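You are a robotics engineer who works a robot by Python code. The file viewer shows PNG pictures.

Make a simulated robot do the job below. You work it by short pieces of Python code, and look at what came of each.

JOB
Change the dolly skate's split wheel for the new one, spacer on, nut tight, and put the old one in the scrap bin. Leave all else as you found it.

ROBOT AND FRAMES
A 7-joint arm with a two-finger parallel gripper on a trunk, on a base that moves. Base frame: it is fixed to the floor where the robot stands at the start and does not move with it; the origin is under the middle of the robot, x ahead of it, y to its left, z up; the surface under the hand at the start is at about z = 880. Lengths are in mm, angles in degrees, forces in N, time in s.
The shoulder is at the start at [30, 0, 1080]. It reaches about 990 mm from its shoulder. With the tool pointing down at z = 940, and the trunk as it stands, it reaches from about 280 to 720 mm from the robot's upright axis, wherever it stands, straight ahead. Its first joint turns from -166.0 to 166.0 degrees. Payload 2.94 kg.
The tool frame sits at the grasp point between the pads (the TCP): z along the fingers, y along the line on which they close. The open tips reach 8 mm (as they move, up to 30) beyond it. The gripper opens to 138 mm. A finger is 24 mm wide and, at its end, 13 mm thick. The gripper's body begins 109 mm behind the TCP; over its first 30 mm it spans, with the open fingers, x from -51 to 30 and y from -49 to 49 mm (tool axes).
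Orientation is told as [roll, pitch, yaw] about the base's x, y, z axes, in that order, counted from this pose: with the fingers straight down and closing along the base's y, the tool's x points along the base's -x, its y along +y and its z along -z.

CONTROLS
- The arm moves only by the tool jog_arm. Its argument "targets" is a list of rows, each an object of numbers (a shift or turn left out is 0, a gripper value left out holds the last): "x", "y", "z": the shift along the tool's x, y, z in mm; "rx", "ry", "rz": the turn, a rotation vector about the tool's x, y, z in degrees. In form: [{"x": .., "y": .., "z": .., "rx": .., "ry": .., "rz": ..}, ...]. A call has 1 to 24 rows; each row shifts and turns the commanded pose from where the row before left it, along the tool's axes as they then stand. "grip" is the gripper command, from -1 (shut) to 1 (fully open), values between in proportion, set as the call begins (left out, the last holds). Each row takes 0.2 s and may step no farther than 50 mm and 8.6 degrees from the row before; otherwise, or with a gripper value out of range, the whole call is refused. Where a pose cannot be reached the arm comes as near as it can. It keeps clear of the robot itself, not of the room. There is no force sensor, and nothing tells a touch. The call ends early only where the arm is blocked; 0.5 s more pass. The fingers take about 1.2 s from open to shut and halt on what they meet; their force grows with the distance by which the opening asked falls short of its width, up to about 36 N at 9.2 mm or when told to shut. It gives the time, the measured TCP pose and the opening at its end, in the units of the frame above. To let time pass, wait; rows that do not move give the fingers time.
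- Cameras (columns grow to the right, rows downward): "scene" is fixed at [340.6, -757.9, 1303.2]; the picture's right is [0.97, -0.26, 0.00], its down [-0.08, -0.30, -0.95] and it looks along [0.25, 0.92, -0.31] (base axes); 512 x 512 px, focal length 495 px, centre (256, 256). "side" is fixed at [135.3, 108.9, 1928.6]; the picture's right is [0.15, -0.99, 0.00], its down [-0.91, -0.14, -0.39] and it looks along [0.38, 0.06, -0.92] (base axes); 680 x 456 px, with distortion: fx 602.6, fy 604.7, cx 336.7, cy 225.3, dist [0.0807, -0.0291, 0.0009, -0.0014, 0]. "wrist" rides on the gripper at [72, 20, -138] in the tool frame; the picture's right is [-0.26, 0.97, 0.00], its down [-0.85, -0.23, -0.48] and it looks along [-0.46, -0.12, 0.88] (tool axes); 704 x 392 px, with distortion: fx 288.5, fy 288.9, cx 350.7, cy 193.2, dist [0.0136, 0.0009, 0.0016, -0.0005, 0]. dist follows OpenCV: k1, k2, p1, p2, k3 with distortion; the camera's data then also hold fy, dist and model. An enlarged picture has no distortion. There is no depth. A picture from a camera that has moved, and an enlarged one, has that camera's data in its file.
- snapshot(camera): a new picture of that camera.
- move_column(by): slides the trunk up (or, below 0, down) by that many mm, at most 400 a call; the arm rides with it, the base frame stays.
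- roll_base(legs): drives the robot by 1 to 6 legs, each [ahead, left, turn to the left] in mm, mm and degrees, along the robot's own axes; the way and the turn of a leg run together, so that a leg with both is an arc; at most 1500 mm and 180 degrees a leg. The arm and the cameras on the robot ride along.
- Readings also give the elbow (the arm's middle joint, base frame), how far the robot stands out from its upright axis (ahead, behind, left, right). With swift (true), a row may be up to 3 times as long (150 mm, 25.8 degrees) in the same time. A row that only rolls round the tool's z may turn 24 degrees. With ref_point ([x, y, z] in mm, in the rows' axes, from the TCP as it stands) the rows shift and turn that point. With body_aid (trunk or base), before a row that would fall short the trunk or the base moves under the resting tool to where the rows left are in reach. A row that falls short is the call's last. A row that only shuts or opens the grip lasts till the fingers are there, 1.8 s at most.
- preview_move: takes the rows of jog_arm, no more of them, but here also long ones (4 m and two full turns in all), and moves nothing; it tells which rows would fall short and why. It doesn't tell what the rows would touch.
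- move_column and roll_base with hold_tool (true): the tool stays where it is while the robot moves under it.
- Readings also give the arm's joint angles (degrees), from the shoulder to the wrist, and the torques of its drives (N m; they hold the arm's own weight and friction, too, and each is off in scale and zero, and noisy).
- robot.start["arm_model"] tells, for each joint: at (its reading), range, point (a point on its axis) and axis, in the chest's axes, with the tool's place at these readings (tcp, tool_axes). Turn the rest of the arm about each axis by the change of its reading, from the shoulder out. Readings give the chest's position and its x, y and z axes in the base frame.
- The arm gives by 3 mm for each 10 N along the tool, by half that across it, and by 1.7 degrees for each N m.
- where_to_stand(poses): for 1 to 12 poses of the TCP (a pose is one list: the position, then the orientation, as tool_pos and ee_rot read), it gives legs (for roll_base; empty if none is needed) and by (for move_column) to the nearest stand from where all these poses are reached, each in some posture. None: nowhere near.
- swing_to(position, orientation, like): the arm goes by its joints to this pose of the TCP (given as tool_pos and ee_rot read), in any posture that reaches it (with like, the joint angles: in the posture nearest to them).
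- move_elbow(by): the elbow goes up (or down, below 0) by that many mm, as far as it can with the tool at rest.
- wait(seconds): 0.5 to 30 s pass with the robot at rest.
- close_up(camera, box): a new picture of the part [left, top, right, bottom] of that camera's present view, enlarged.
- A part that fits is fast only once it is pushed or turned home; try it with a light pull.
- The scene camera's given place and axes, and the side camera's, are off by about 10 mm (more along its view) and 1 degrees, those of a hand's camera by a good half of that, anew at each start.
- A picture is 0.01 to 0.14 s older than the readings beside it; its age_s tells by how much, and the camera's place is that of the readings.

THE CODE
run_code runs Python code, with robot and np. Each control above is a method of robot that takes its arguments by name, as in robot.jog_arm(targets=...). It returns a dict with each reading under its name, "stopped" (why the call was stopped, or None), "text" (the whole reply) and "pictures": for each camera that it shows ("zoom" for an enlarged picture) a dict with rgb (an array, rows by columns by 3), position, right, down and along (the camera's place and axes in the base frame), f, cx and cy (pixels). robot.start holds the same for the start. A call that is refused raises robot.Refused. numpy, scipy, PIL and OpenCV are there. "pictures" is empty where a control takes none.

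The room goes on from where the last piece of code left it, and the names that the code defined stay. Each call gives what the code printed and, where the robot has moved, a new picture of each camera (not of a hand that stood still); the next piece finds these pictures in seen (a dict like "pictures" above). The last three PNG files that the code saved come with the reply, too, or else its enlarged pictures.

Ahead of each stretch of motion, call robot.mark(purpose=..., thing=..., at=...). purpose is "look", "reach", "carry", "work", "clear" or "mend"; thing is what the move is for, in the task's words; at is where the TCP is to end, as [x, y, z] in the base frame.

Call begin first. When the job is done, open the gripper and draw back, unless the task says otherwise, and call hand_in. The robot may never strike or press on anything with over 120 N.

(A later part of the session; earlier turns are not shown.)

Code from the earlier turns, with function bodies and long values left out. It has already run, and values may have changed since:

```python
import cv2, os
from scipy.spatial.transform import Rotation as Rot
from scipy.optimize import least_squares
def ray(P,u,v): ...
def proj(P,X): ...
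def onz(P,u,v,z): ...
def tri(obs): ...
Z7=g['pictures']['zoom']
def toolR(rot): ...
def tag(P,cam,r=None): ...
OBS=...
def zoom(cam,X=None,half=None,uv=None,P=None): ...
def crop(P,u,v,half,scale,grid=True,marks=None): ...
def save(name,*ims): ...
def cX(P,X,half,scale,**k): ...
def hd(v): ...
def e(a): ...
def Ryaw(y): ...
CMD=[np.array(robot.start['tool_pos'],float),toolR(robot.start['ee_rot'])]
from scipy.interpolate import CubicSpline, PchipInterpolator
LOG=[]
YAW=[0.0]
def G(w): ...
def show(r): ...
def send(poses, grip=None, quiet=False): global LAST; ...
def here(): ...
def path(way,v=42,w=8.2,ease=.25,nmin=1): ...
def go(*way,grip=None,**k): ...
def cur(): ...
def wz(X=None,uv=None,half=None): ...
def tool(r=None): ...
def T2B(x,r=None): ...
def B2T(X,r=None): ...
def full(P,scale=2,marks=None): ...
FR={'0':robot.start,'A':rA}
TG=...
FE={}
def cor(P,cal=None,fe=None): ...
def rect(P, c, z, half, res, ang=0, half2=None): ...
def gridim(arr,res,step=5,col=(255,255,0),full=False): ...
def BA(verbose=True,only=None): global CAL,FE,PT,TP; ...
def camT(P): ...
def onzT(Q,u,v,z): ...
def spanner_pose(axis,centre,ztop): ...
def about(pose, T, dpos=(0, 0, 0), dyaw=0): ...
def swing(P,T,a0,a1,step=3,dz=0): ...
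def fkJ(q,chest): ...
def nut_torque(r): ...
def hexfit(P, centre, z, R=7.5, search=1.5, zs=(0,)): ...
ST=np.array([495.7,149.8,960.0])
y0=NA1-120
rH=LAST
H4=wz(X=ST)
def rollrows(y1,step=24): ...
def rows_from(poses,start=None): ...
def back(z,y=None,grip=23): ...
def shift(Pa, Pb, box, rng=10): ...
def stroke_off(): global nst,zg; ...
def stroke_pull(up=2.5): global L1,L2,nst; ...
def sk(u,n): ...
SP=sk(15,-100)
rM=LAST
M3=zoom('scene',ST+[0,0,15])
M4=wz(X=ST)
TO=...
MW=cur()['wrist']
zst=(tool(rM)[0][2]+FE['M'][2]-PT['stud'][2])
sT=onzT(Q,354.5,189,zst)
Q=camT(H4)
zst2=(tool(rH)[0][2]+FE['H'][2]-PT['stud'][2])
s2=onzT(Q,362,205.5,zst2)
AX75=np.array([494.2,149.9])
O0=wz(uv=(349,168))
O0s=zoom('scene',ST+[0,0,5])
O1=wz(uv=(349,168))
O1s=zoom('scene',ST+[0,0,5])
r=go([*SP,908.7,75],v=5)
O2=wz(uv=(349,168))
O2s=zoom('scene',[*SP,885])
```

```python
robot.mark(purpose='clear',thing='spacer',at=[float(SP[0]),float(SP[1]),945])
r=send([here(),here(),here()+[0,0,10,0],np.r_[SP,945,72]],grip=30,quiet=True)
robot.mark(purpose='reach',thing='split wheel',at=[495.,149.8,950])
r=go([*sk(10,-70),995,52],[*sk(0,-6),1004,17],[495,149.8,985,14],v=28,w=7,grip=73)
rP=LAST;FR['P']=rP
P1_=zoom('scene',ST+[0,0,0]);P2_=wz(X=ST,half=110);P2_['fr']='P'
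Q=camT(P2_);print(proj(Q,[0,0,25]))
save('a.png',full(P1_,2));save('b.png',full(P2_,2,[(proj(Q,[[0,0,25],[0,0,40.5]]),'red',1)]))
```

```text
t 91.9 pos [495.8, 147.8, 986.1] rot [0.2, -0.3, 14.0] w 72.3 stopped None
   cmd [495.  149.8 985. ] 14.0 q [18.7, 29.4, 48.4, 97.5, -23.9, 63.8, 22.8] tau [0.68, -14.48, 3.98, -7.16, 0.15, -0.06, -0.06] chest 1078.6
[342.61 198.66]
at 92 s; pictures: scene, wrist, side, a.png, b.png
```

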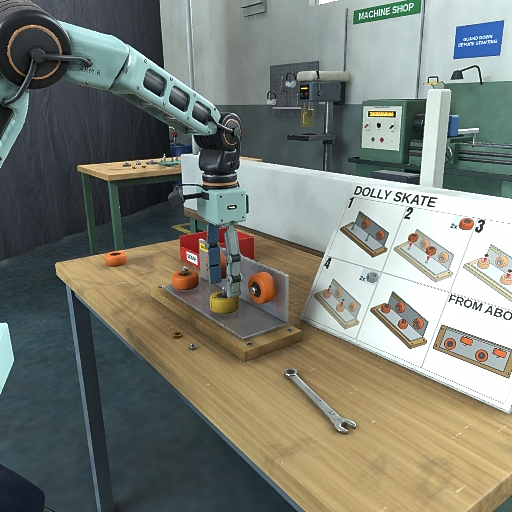

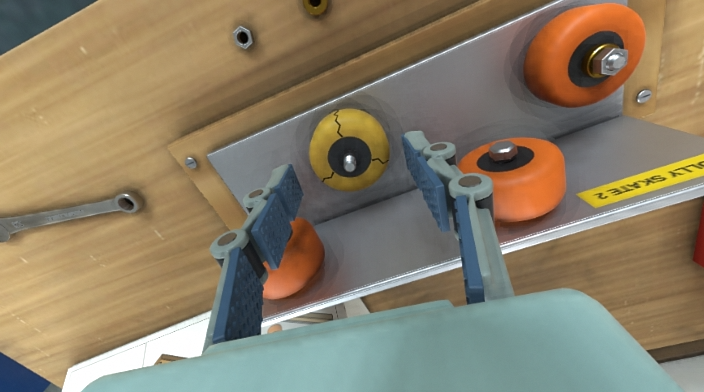

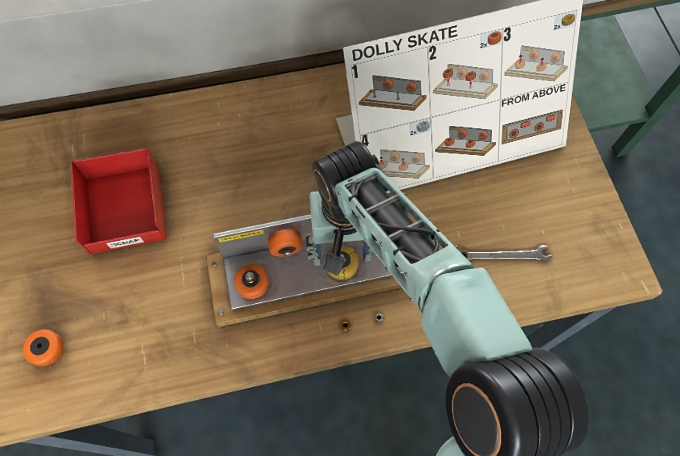

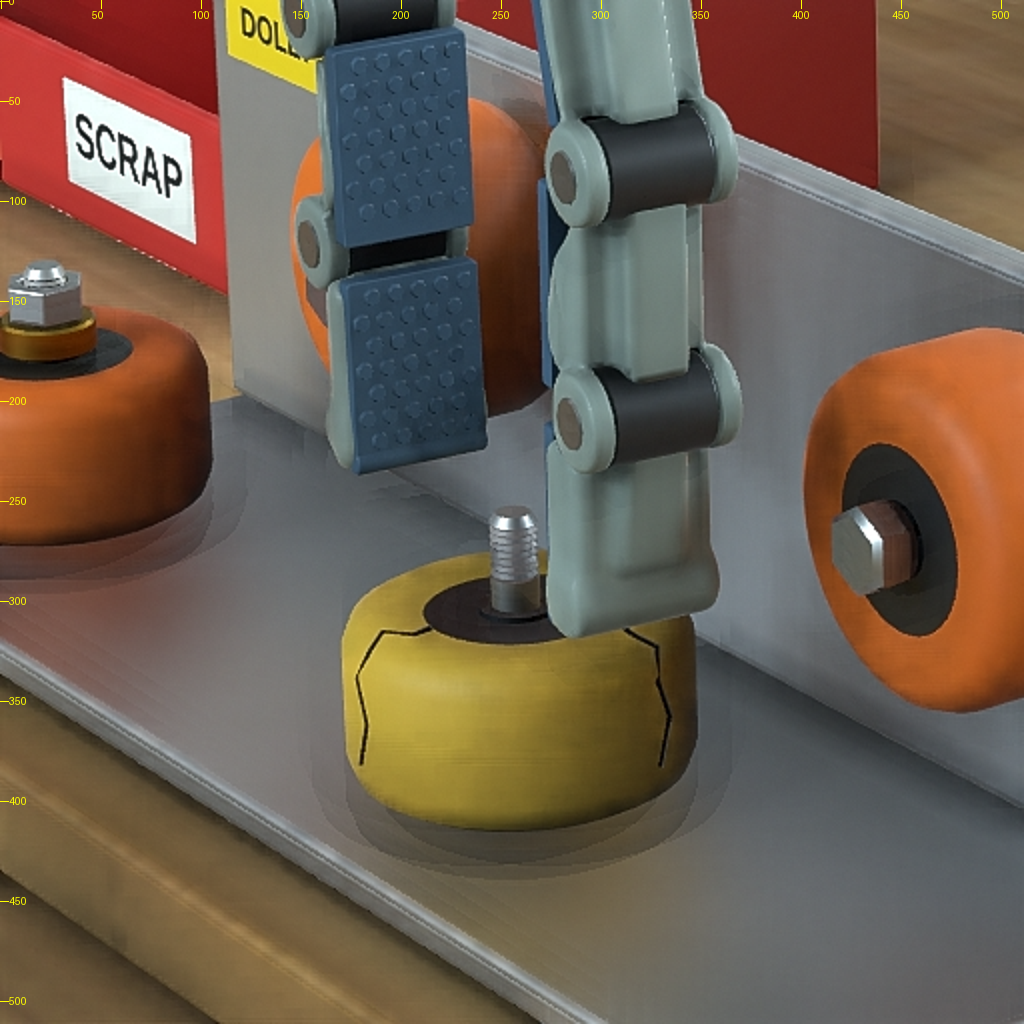

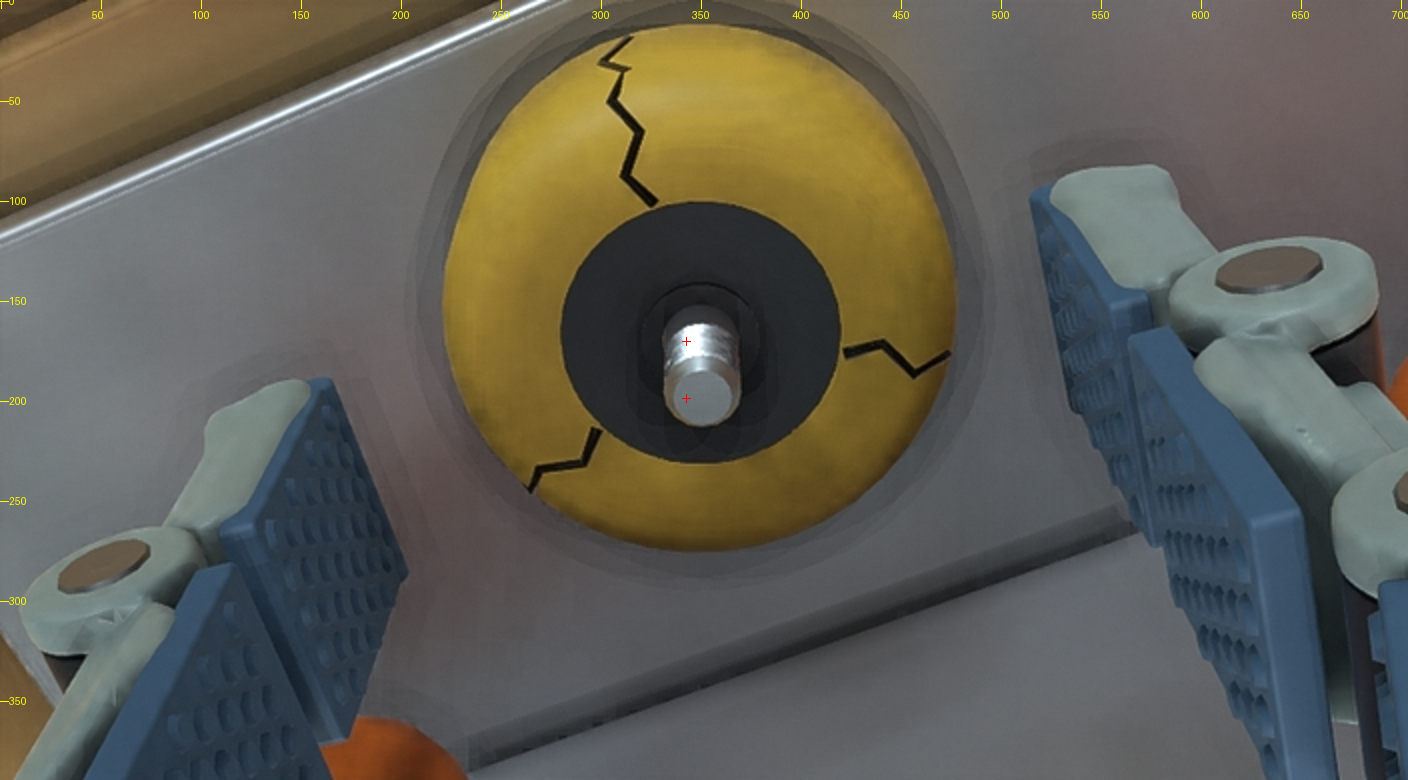

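```python
AXW=np.array([495,149.8])+1.0*e(104)[:2]+0.2*e(14)[:2]
r=go([*AXW,970,14],[*AXW,950,14],v=12)
r=send([here()],grip=0)
Q0=wz(uv=(349,175),half=110);rQ=LAST
robot.mark(purpose='carry',thing='split wheel',at=[520,500,960])
if 54<r['grip_width']<60:
    r=go([*AXW,1003,14],v=9)
Q1=zoom('scene',ST+[0,0,0]);Q2=zoom('side',uv=(120,200),half=90)
save('a.png',full(Q1,2));save('b.png',full(Q2,2));save('c.png',full(Q0,2))
```

```text
t 93.1 pos [496.1, 149.6, 950.9] rot [0.2, -0.2, 14.0] w 72.3 stopped None
   cmd [494.95 150.82 950.  ] 14.0 q [18.0, 32.3, 47.7, 100.0, -27.0, 59.6, 25.3] tau [-0.14, -15.14, 4.16, -6.89, 0.02, -0.01, -0.05] chest 1078.5
t 94.2 pos [496.0, 147.9, 950.9] rot [-0.1, -0.4, 14.0] w 57.1 stopped None
   cmd [494.95 150.82 950.  ] 14.0 q [17.7, 32.1, 47.5, 100.1, -27.2, 59.6, 25.6] tau [-1.28, -14.24, 5.53, -6.2, 0.8, -0.1, -0.01] chest 1078.5
t 96.1 pos [495.0, 150.0, 1002.3] rot [0.0, -0.4, 14.0] w 57.1 stopped None
   cmd [ 494.95  150.82 1003.  ] 14.0 q [19.1, 28.3, 49.4, 96.2, -23.2, 66.0, 22.5] tau [-0.41, -14.54, 3.91, -7.58, 0.17, 0.03, -0.1] chest 1078.5
at 96 s; pictures: scene, wrist, side, a.png, b.png, c.png
```

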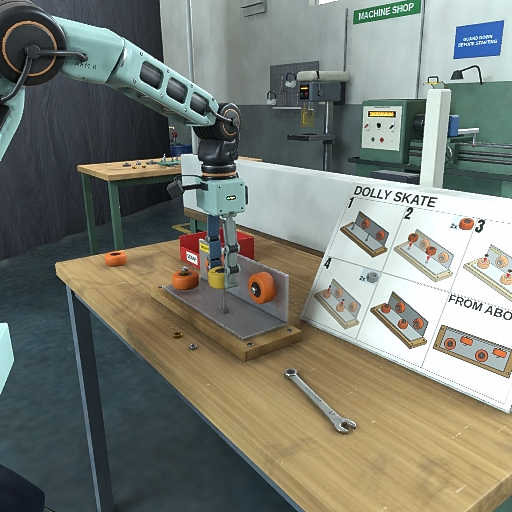

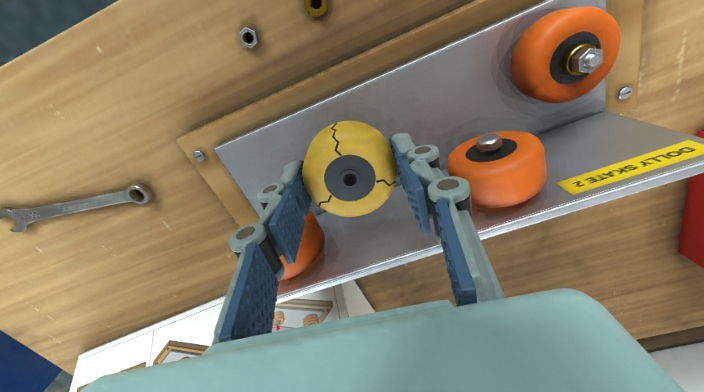

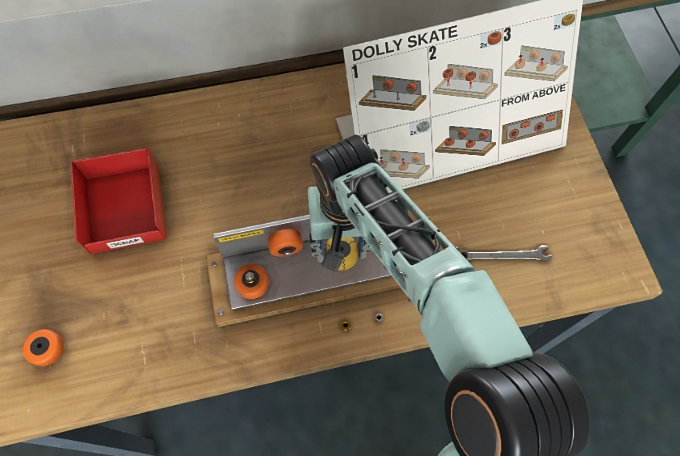

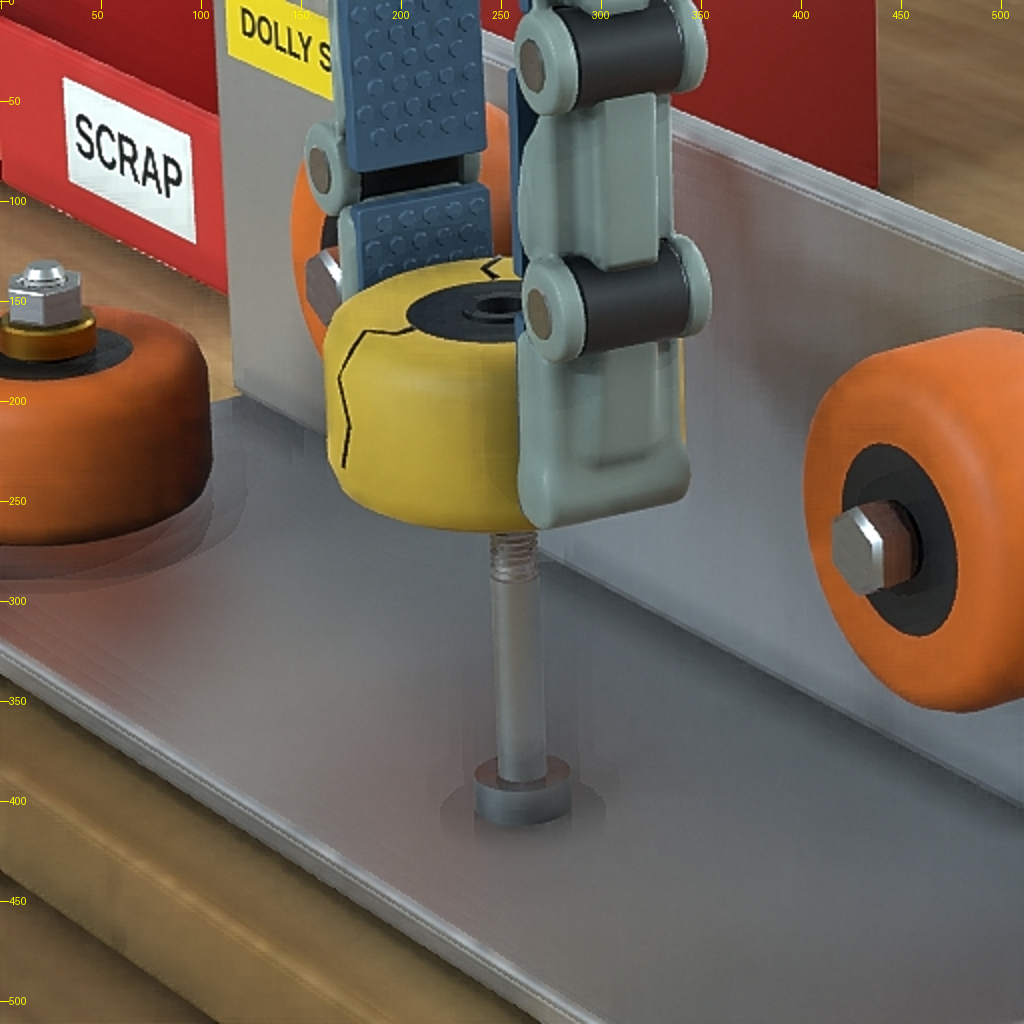

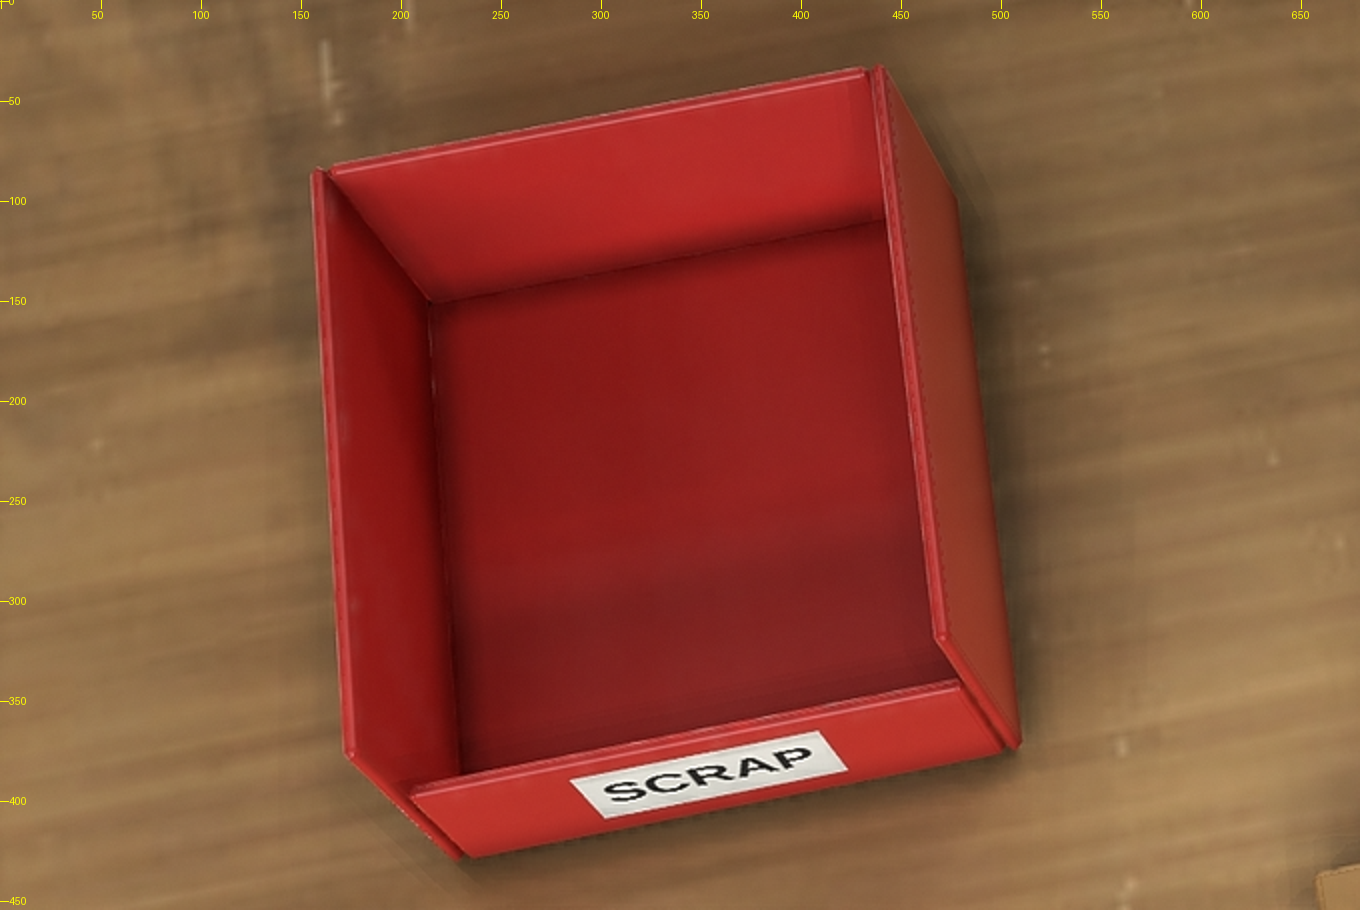

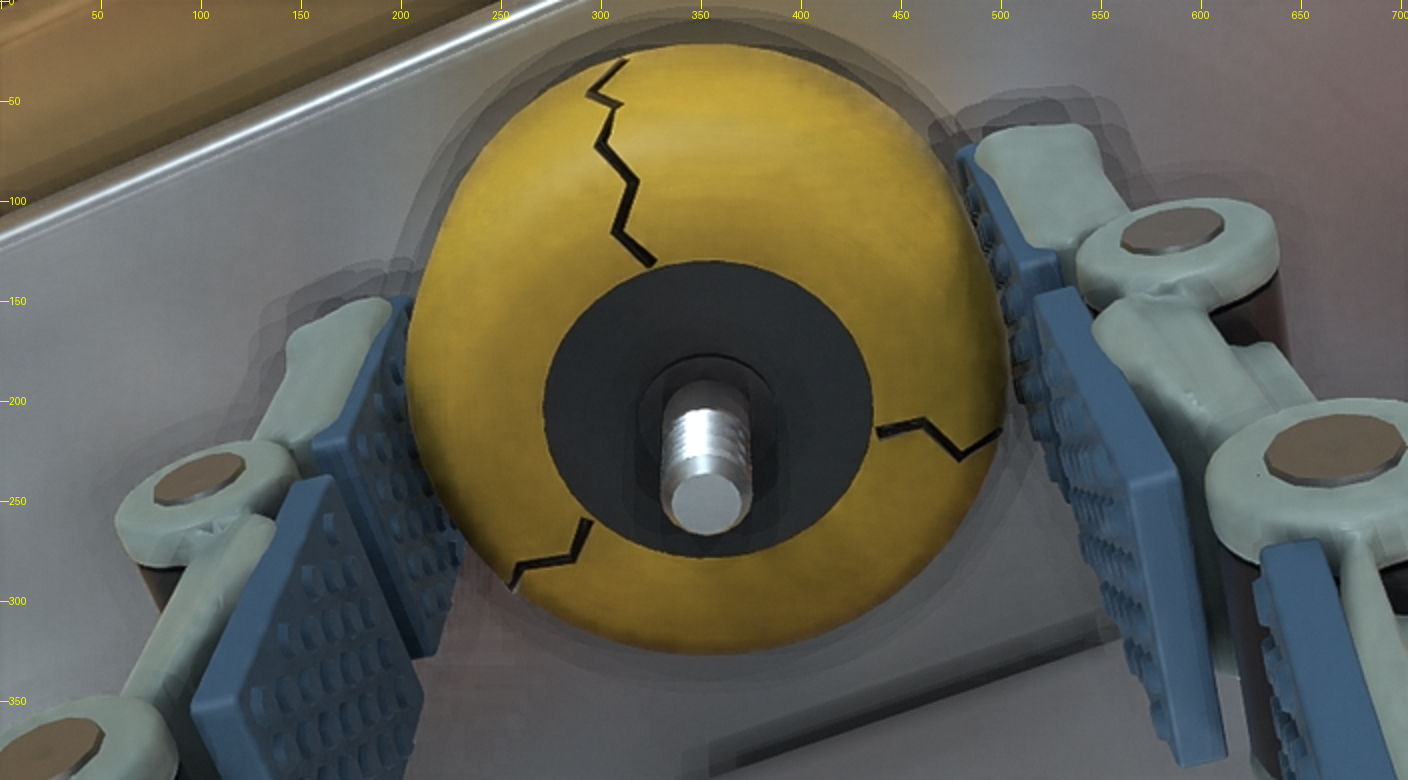

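```python
c1,_=tri([(cor(Q2),159,84),(cor(Z7),247,51)]);c2,_=tri([(cor(Q2),439,33),(cor(Z7),325,76)]);c3,_=tri([(cor(Q2),174,376),(cor(Z7),113,75)])
c4=onz(cor(Q2),470,318,c1[2]);print(c1,c2,c3,c4,hd(c1-c3),np.linalg.norm(c1-c2),np.linalg.norm(c1-c3))
BC=(c1+c2+c3+c4)/4;print(BC)
o,d=ray(cor(Q2),215,150);ci=c1-3*e(hd(c1-c3))+3*e(hd(c2-c1));t=np.linalg.norm((ci-o)[:2])/np.linalg.norm(d[:2]);print('floor',o+d*t)
print('outer bottom',onz(cor(Q2),509,373,879),onz(cor(Q2),228,429,879))
BP=BC[:2]-12*e(21.5)[:2]
way=[[*sk(15,-12),1040,15],[470,320,1068,18],[*BP,1045,21.5],[*BP,1000,21.5],[*BP,925,21.5]]
print(BP,robot.preview_move(targets=rows_from([(np.array(p[:3]),Ryaw(p[3])) for p in way]))['text'])
NW=zoom('scene',PT['new']);NW2=zoom('side',PT['new']);save('a.png',cX(NW,PT['new'],100,3),cX(NW2,PT['new'],100,3))
```

```text
[605.47 663.01 946.22] [655.77 536.64 947.12] [459.38 606.7  947.38] [509.38 481.06 946.22] 21.07876543983459 136.0219034592134 156.57150412267538
[557.5  571.85 946.74]
floor [604.3  658.69 881.71]
outer bottom [509.21 479.4  879.  ] [459.34 606.41 879.  ]
[546.33 567.46] would fall short: row 3, 4, 5 (row 3: the arm is stretched; short by 109.0 mm and 1.0 degrees; no clear posture reaches the last pose from here; it does with the base 200.0 mm ahead and 0.0 to the left; it does with the tool turned by [27.0, -12.0, 0.0] degrees about the base axes; with body_aid the robot looks for a place from which the rows are in reach)
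at 96 s; pictures: scene, wrist, side, a.png
```

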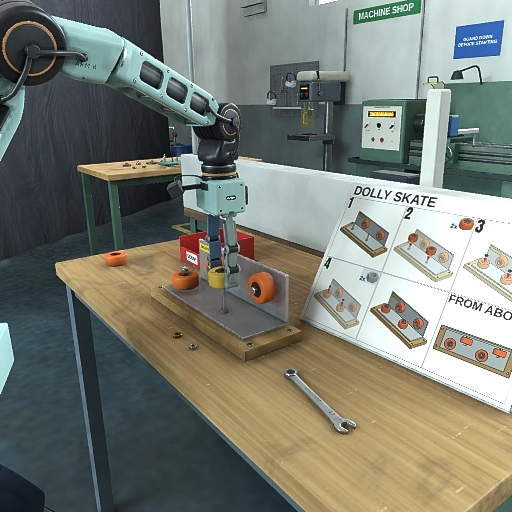

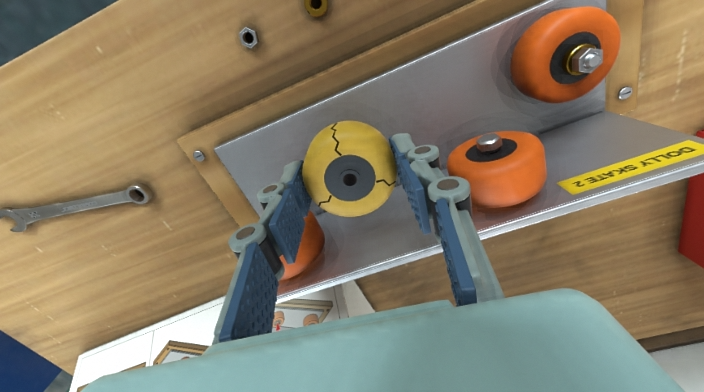

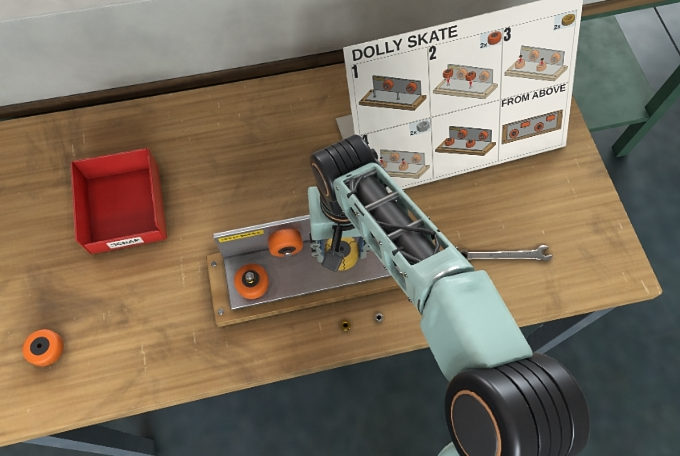

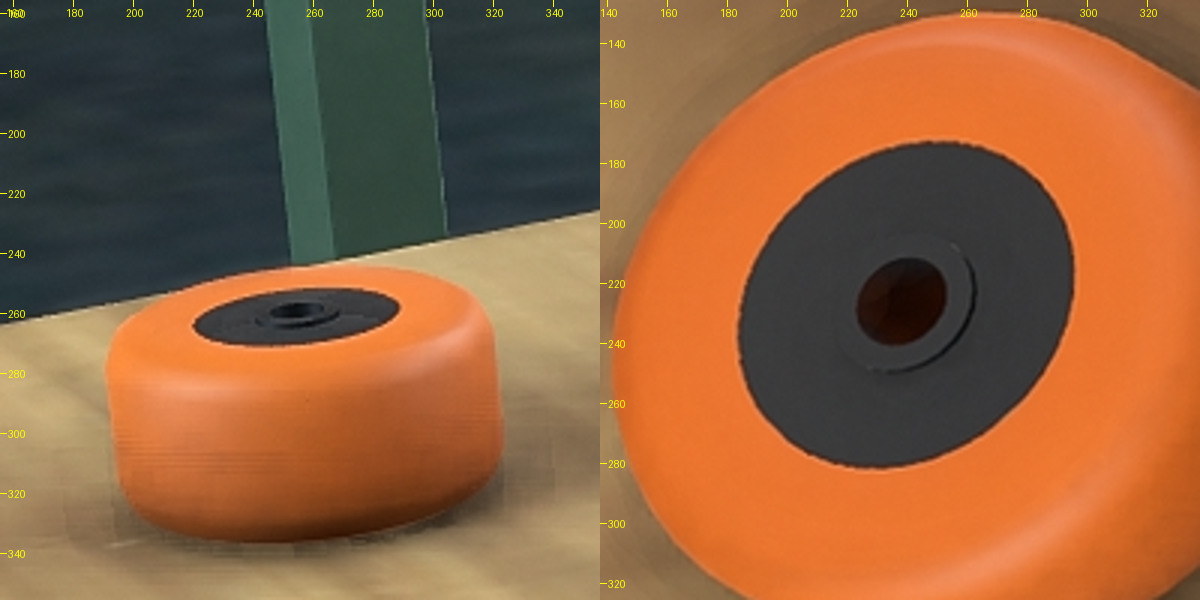

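```python
TILT=[0.0]
def Rp(p): return Ryaw(p[3])@Rot.from_euler('y',-(p[4] if len(p)>4 else 0),degrees=True).as_matrix()
def here5(): return np.r_[CMD[0],YAW[0],TILT[0]]
def send(poses,grip=None,quiet=False):
    global LAST
    for k in range(0,len(poses),24):
        ps=poses[k:k+24];ch=[(np.array(p[:3],float),Rp(p)) for p in ps]
        kw={} if grip is None else {'grip':G(grip) if grip>0 else -1.0}
        r=robot.jog_arm(targets=rows_from(ch),**kw)
        CMD[:]=ch[-1];YAW[0]=ps[-1][3];TILT[0]=ps[-1][4] if len(ps[-1])>4 else 0.;LAST=r
        LOG.append({a:b for a,b in r.items() if a!='pictures'})
        if not quiet or r['stopped']: show(r)
        if r['stopped']: print(r['text']);raise RuntimeError('stopped')
    return r
def path(way,v=42,w=8.2,ease=.25,nmin=1):
    W=np.array([here5()]+[(list(p)+[0])[:5] for p in way],float)
    def ln(D): d=np.diff(D,axis=0);return np.maximum(np.linalg.norm(d[:,:3],axis=1)/v,np.linalg.norm(d[:,3:],axis=1)/w)
    t=np.r_[0,np.cumsum(np.maximum(ln(W),1e-3))]
    D=PchipInterpolator(t,W)(np.linspace(0,t[-1],800));s=np.r_[0,np.cumsum(ln(D)+1e-9)]
    n=max(nmin,int(np.ceil(s[-1])))
    while True:
        k=np.arange(n)+.5;m=max(1,min(2.5,n*ease));sp=np.minimum(1,np.minimum(k,n-k)/m+.1)
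        if sp.sum()>=s[-1]*sp.max(): break
        n+=1
    ss=np.cumsum(sp)/sp.sum()*s[-1]
    return [np.array([np.interp(a,s,D[:,j]) for j in range(5)]) for a in ss]
OBS['new']+=[(NW,254.5,259),(NW2,238,226)];BA(only=['new'])
NEW=PT['new']
wc=np.r_[(c4+50*e(21.1)+67*e(111.1))[:2],906.6]
BIN=np.r_[wc-7.7*e(21.1)+[0,0,21.1],21.1,20];print(BIN)
BINH=BIN+np.r_[-6*e(21.1),0,0]+[0,0,75,0,0]
way=[[*sk(20,-6),1045,15,0],[492,340,1068,19,9],[505,490,1045,21,19],BINH,BIN,BINH,[400,600,1015,35,12],[NEW[0],NEW[1],975,45,0],[NEW[0],NEW[1],918,45,0],[NEW[0],NEW[1],960,45,0],[380,330,1030,25,0],[*AXW,1008,14,0]]
way=[np.array(p,float) for p in way]
print(robot.preview_move(targets=rows_from([(p[:3],Rp(p)) for p in way]))['text'])
```

```text
stud2 wrist D 97 153 mm [0.08 2.61]
   b1 wrist 0 664 299 mm [ 0.23 -1.73]
   b2 wrist 0 212 341 mm [-0.48 -2.16]
   tip34 wrist A 476 30 mm [1.53 0.  ]
   k1 wrist A 175.5 173 mm [ 0.66 -0.22]
   k1 wrist A 651 105.5 mm [ 0.43 -0.07]
   k2 wrist A 586 196 mm [0.51 0.01]
   k1m scene M 342.5 198.5 mm [ 0.71 -0.51]
   k1m wrist M 626 148 mm [-0.45  0.08]
{'side': array([-2.85, -3.1 ,  0.33,  0.56,  0.41, -0.42]), 'scene': array([-11.44, -10.43,   8.48,   0.34,  -0.73,   0.81]), 'wrist': array([-0.11,  4.5 , -8.5 , -0.13,  0.35,  0.18])} 80.5031310616894
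{'0': array([-0.31, -0.35, -0.87,  0.03,  0.11, -0.11]), 'A': array([-0.62, -0.01,  0.03,  0.25,  0.05,  0.03]), 'B': array([ 0.54, -0.71, -0.1 , -0.04, -0.04,  0.01]), 'C': array([ 0.,  0.,  0.,  0.,  0., -0.]), 'D': array([ 0.45,  0.07,  0.35,  0.01, -0.01,  0.11]), 'E': array([-0., -0., -0.,  0., -0., -0.]), 'F': array([-0., -0., -0., -0.,  0., -0.]), 'G': array([-0.,  0.,  0.,  0., -0.,  0.]), 'H': array([ 0.09,  0.81,  0.14,  0.06,  0.03, -0.01]), 'M': array([-0.11,  0.1 ,  0.24, -0.03, -0.04, -0.04]), 'P': array([-0.,  0.,  0.,  0., -0., -0.])}
{'tip34': array([11.97,  1.03, 29.67]), 'k1': array([14.58, 13.54, -7.67]), 'k2': array([ 14.86,  14.61, -47.83]), 'tip138': array([11.72, -0.11,  7.83]), 'k1b': array([13.28, 13.42, -8.44]), 'k2b': array([ 13.37,  14.41, -48.47]), 'k1h': array([13.42, 13.64, -5.86]), 'k2h': array([ 13.67,  14.74, -46.28]), 'k1m': array([13.73, 14.38, -7.3 ]), 'k2m': array([ 13.72,  14.85, -47.02])}
new [281.63 622.98 909.17] [0.98 1.37 1.2 ]
[524.73 558.8  927.7   21.1   20.  ]
every row is in reach
at 96 s; pictures: scene, wrist, side
```

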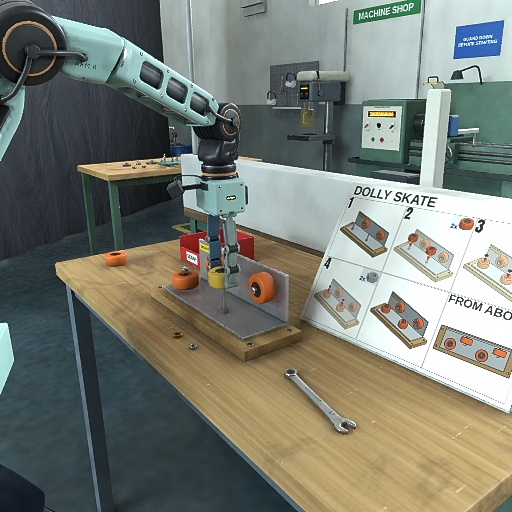

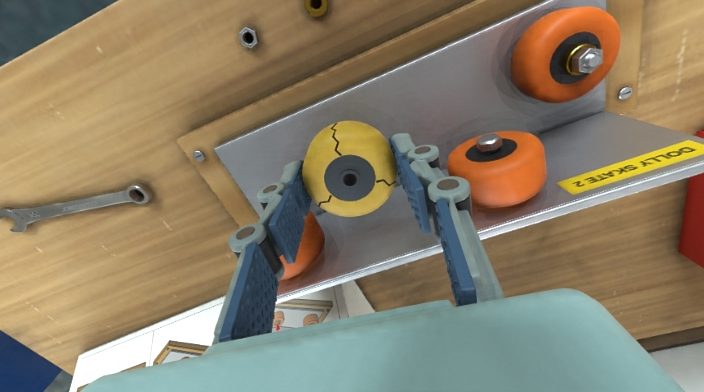

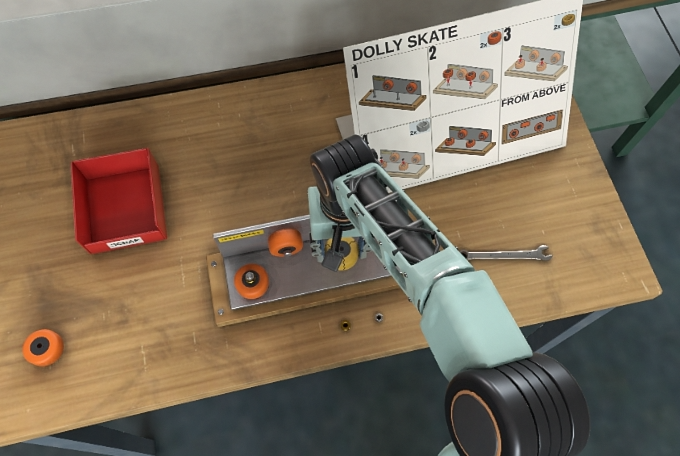

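```python
robot.mark(purpose='carry',thing='split wheel',at=[float(a) for a in BIN[:3]])
r=go(*way[:4],v=38)
rR=LAST
R1_=wz(uv=(349,175),half=200);Q=cor(R1_)
rim=np.array([c1,c2,c4,c3,c1])
gp_=[BIN[:3]+Rp(BIN)@[a,b,-7] for a,b in ((14,57),(-14,57),(-14,-57),(14,-57),(14,57))]
save('a.png',full(R1_,2,[(proj(Q,rim),'yellow'),(proj(Q,gp_),'cyan')]))
```

```text
t 99.6 pos [517.8, 553.8, 1003.0] rot [0.1, -20.2, 21.0] w 57.1 stopped None
   cmd [ 519.13  556.64 1002.7 ] 21.1 q [-37.6, 56.8, 40.1, 45.7, -47.3, 71.4, 47.1] tau [0.4, -24.47, 3.8, -7.63, -0.33, -0.56, -0.1] chest 1080.8
at 100 s; pictures: scene, wrist, side, a.png
```

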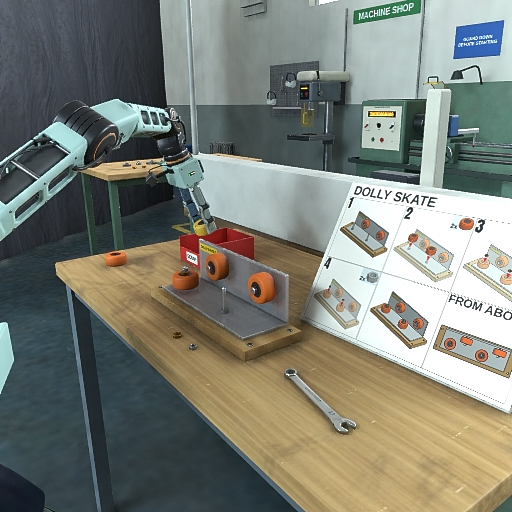

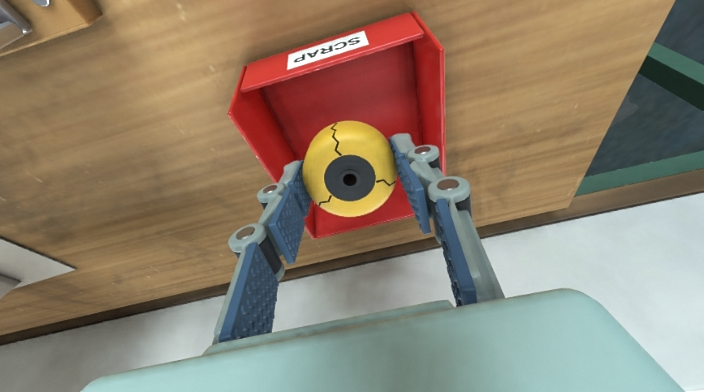

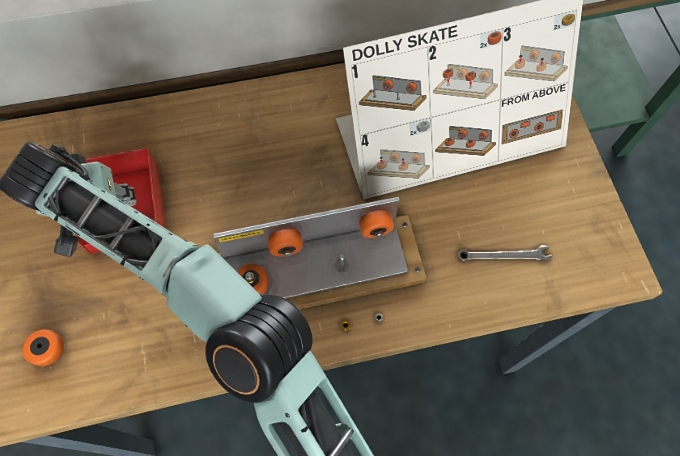

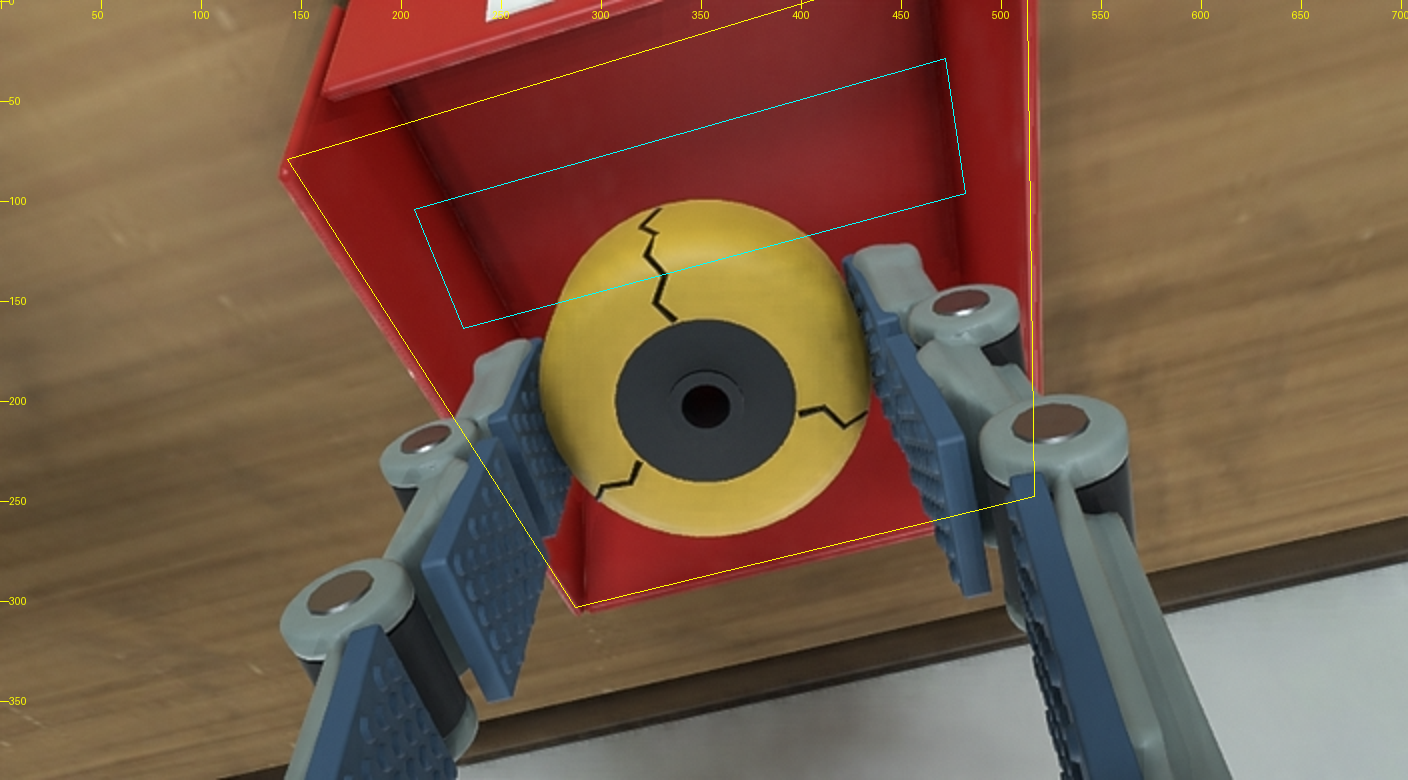

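```python
BIN2=BIN+np.r_[0.5*e(111),0,0]
r=go(BIN2+[0,0,14,0,0],BIN2,v=16)
robot.mark(purpose='clear',thing='split wheel',at=[float(a) for a in BINH[:3]])
r=send([here5(),here5()],grip=66,quiet=True)
r=go(BINH-[0,0,12,0,0],v=24,quiet=True) if False else send(path([BINH-[0,0,8,0,0]],v=26),quiet=True)
robot.mark(purpose='reach',thing='new wheel',at=[float(NEW[0]),float(NEW[1]),917.5])
r=go([470,570,1005,20,16],[330,612,985,16,3],[NEW[0],NEW[1],962,15,0],v=36,grip=76)
rS=LAST;FR['S']=rS
S1=wz(X=NEW,half=110);S2=zoom('scene',NEW+[0,0,20]);S1['fr']=S2['fr']='S'
save('a.png',full(S1,2,[(proj(camT(S1),[[0,0,51]]),'red',1)]));save('b.png',full(S2,2))
```

```text
t 101.3 pos [525.5, 556.3, 927.9] rot [0.1, -20.1, 21.0] w 57.1 stopped None
   cmd [524.55 559.27 927.7 ] 21.1 q [-36.3, 60.8, 39.2, 50.7, -50.2, 64.0, 50.7] tau [0.18, -24.5, 4.5, -7.96, -0.39, -0.35, -0.04] chest 1079.6
t 105.5 pos [282.4, 622.3, 961.6] rot [-0.1, 0.0, 14.9] w 75.8 stopped None
   cmd [281.63 622.98 962.  ] 15.0 q [-53.8, 61.5, 43.2, 41.0, -37.1, 86.6, 65.8] tau [0.59, -23.9, 4.32, -6.53, 0.12, -0.01, -0.06] chest 1079.3
at 105 s; pictures: scene, wrist, side, a.png, b.png
```

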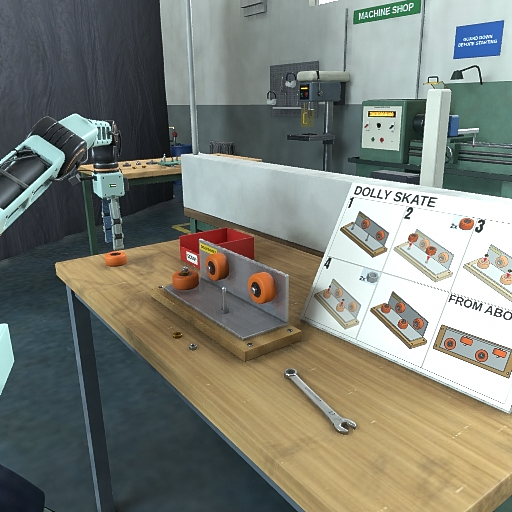

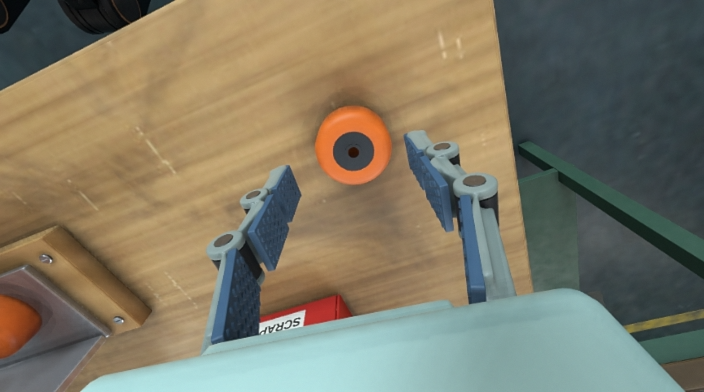

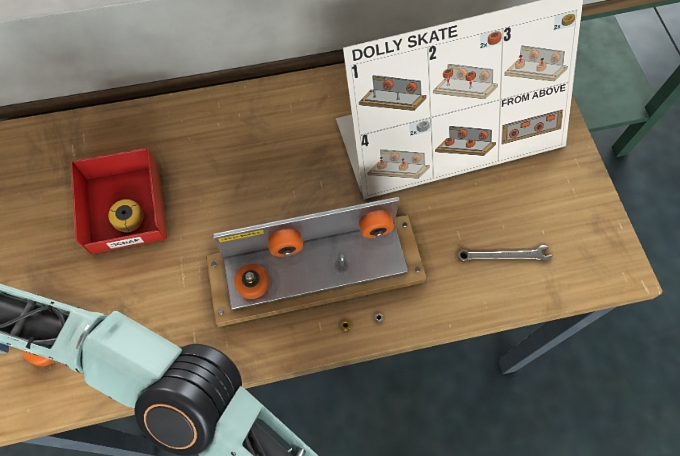

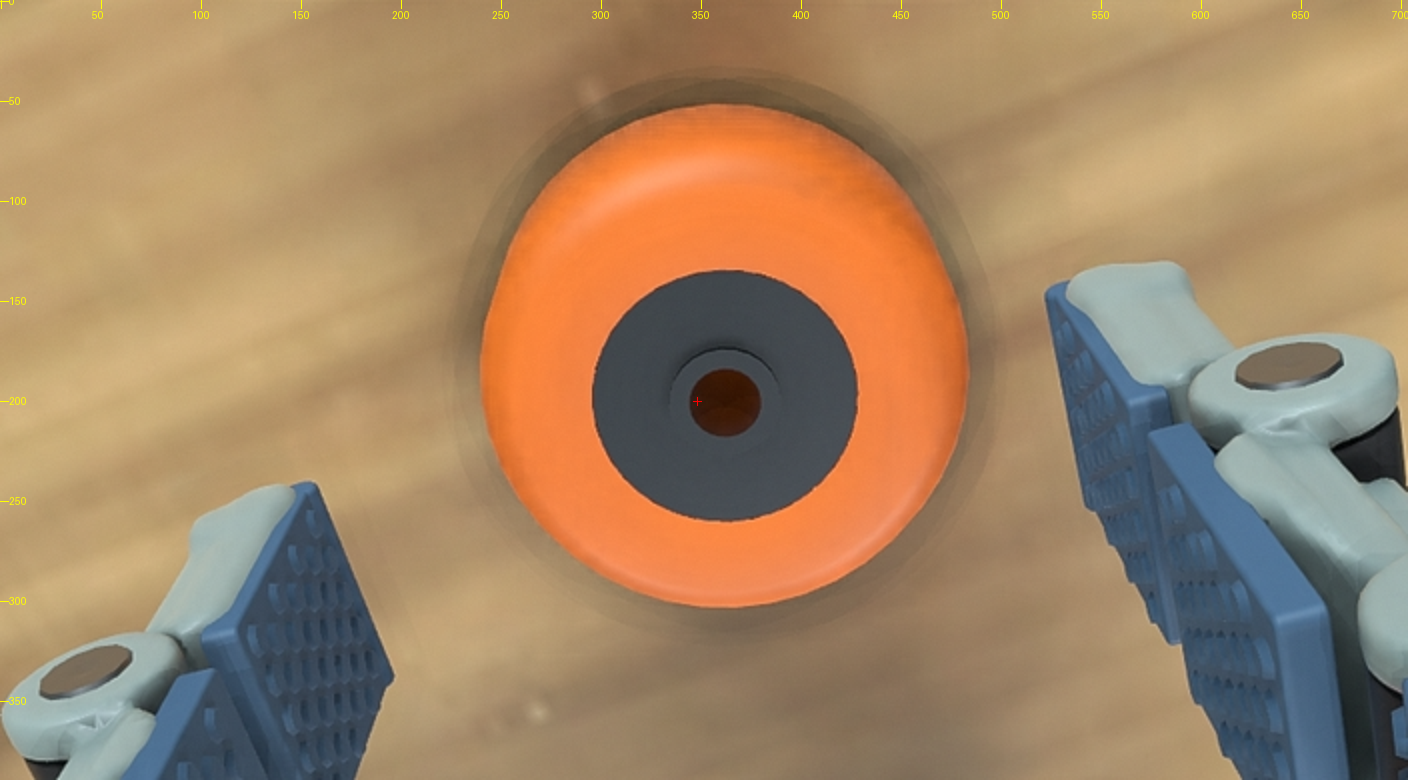

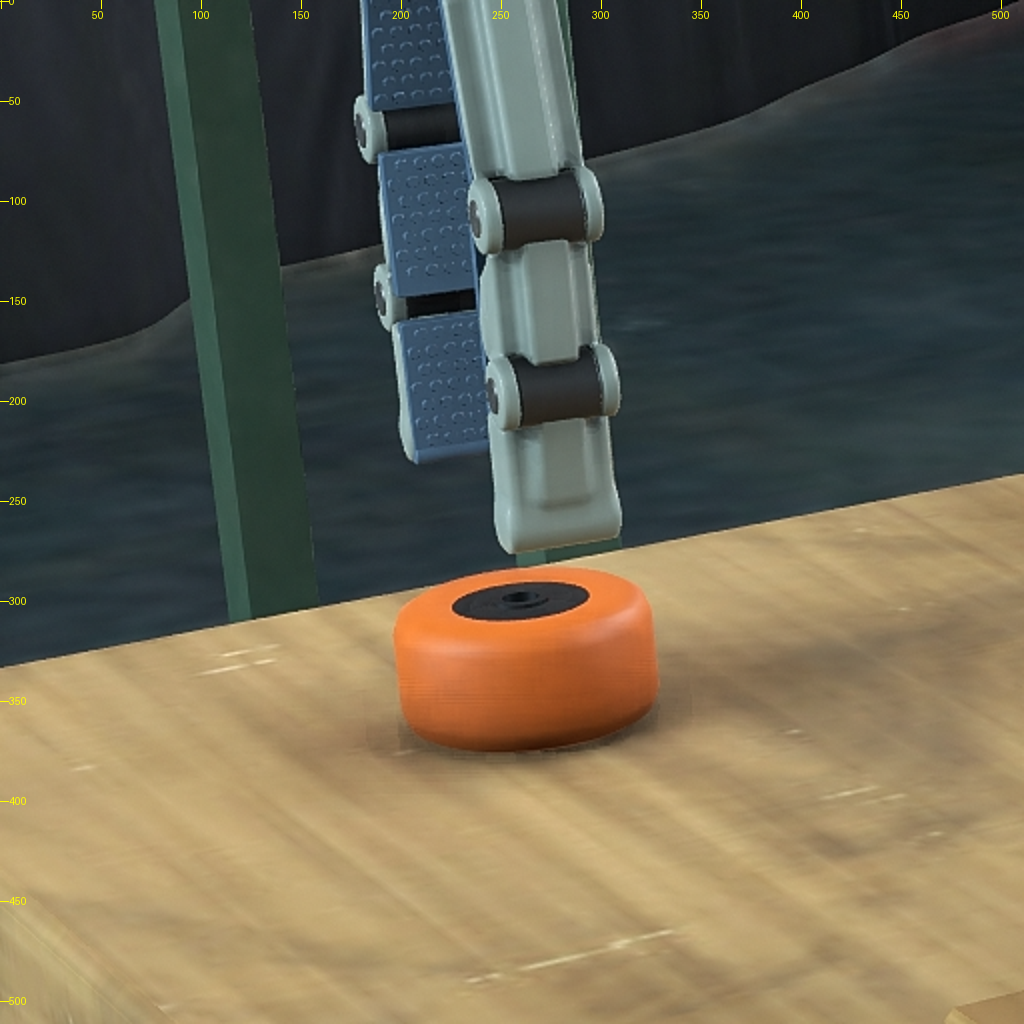

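```python
def disc(P,seed,thr=None):
    im=P['rgb'].astype(int);m=((im[...,0]-im[...,2])<(thr or 45)).astype(np.uint8)
    from scipy.ndimage import label,binary_fill_holes,binary_opening
    L,_=label(binary_opening(m,iterations=2));m=binary_fill_holes(L==L[seed[1],seed[0]]).astype(np.uint8)
    return max(cv2.findContours(m,cv2.RETR_EXTERNAL,cv2.CHAIN_APPROX_NONE)[0],key=len)[:,0,:].astype(float)
def circ(Q,pts,z):
    X=np.array([onzT(Q,u,v,z) for u,v in pts[::4]])[:,:2];s=np.linalg.lstsq(np.c_[2*X,np.ones(len(X))],(X**2).sum(1),rcond=None)[0]
    R=np.sqrt(s[2]+s[0]**2+s[1]**2);return s[:2],R,np.std(np.linalg.norm(X-s[:2],axis=1))
FR['Q']=rQ;Q0['fr']='Q'
zq=950.6-943.9
cq,Rq,sq=circ(camT(Q0),disc(Q0,(300,200)),zq);print('old',cq,Rq,sq, 'stud',onzT(camT(Q0),353,250,950.6-960))
pts=disc(S1,(320,200));Q=camT(S1)
cs,Rs,ss=circ(Q,pts,52);zs=Q['position'][2]+(52-Q['position'][2])*Rq/Rs;cs,Rs,ss=circ(Q,pts,zs);print('new',cs,Rs,ss,zs,'top z',CMD[0][2]-zs)
tgt=CMD[0]+CMD[1]@np.r_[cs,zs-zq];print(tgt)
assert 912<tgt[2]<921
r=go([*tgt[:2],945,15],[*tgt,15],v=14)
r=send([here5()],grip=0)
rT=LAST;FR['T']=rT;T0=wz(uv=(349,175),half=110);T0['fr']='T';T1=zoom('scene',NEW)
print(circ(camT(T0),disc(T0,(300,200)),zq))
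save('a.png',full(T0,1),full(T1,1))
```

```text
old [3.78 0.45] 16.62779040641833 3.1411954848018264 stud [ 0.06  0.41 -9.4 ]
new [-9.2   1.16] 16.62779040641832 0.06650633854056298 74.65366863593724 top z 887.3463313640627
[290.21 626.48 894.05]
Traceback (most recent call last):
  File "code44", line 16, in <module>
    assert 912<tgt[2]<921
           ^^^^^^^^^^^^^^
AssertionError
at 105 s; pictures: none, as the robot has not moved
```

```python
def circ(Q,pts,z):
    X=np.array([onzT(Q,u,v,z) for u,v in pts[::3]])[:,:2];c=np.median(X,0);R=np.median(np.linalg.norm(X-c,axis=1))
    s=least_squares(lambda p:np.linalg.norm(X-p[:2],axis=1)-p[2],np.r_[c,R],loss='cauchy',f_scale=.15)
    return s.x[:2],s.x[2],np.median(abs(s.fun))
cq,Rq,sq=circ(camT(Q0),disc(Q0,(300,200)),zq);print('old',cq,Rq,sq)
cs,Rs,ss=circ(Q,pts,52);zs=Q['position'][2]+(52-Q['position'][2])*Rq/Rs;cs,Rs,ss=circ(Q,pts,zs);print('new',cs,Rs,ss,zs,'top z',CMD[0][2]-zs)
tgt=CMD[0]+CMD[1]@np.r_[cs,zs-zq];print(tgt)
assert 912<tgt[2]<921
r=go([*tgt[:2],945,15],[*tgt,15],v=14)
r=send([here5()],grip=0)
rT=LAST;FR['T']=rT;T0=wz(uv=(349,175),half=110);T0['fr']='T';T1=zoom('scene',NEW)
print(circ(camT(T0),disc(T0,(300,200)),zq))
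save('a.png',full(T0,1),full(T1,1))
```

```text
old [0.38 0.71] 15.382074783749983 0.0638203430160953
new [-3.13  2.53] 15.382035205659584 0.051598648486141485 57.94797853425257 top z 904.0520214657474
[283.99 626.24 910.75]
Traceback (most recent call last):
  File "code45", line 9, in <module>
    assert 912<tgt[2]<921
           ^^^^^^^^^^^^^^
AssertionError
at 105 s; pictures: none, as the robot has not moved
```

```python
zs=53.5;cs,Rs,ss=circ(Q,pts,zs);print('new',cs,Rs)
tgt=CMD[0]+CMD[1]@np.r_[cs,zs-zq];print(tgt)
r=go([*tgt[:2],945,15],[*tgt,15],v=14)
r=send([here5()],grip=0)
rT=LAST;FR['T']=rT;T0=wz(uv=(349,175),half=110);T0['fr']='T';T1=zoom('scene',NEW)
print(circ(camT(T0),disc(T0,(300,200)),zq))
save('a.png',full(T0,2));save('b.png',full(T1,2))
```

```text
new [-1.51  2.9 ] 15.049611184242243
[282.34 626.17 915.2 ]
t 106.8 pos [283.0, 625.2, 914.8] rot [0.0, 0.1, 14.9] w 75.8 stopped None
   cmd [282.34 626.17 915.2 ] 15.0 q [-52.4, 64.4, 44.3, 45.0, -39.5, 81.3, 67.6] tau [0.44, -24.44, 4.47, -5.88, 0.15, -0.05, 0.04] chest 1081.4
t 107.9 pos [282.9, 625.2, 915.3] rot [0.0, 0.0, 14.9] w 57.6 stopped None
   cmd [282.34 626.17 915.2 ] 15.0 q [-52.4, 64.4, 44.2, 45.0, -39.5, 81.3, 67.6] tau [-0.1, -23.87, 4.71, -6.33, 0.09, -0.08, 0.01] chest 1081.3
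(array([1.37, 0.71]), np.float64(15.010622847104855), np.float64(0.04239504945221828))
at 108 s; pictures: scene, wrist, side, a.png, b.png
```

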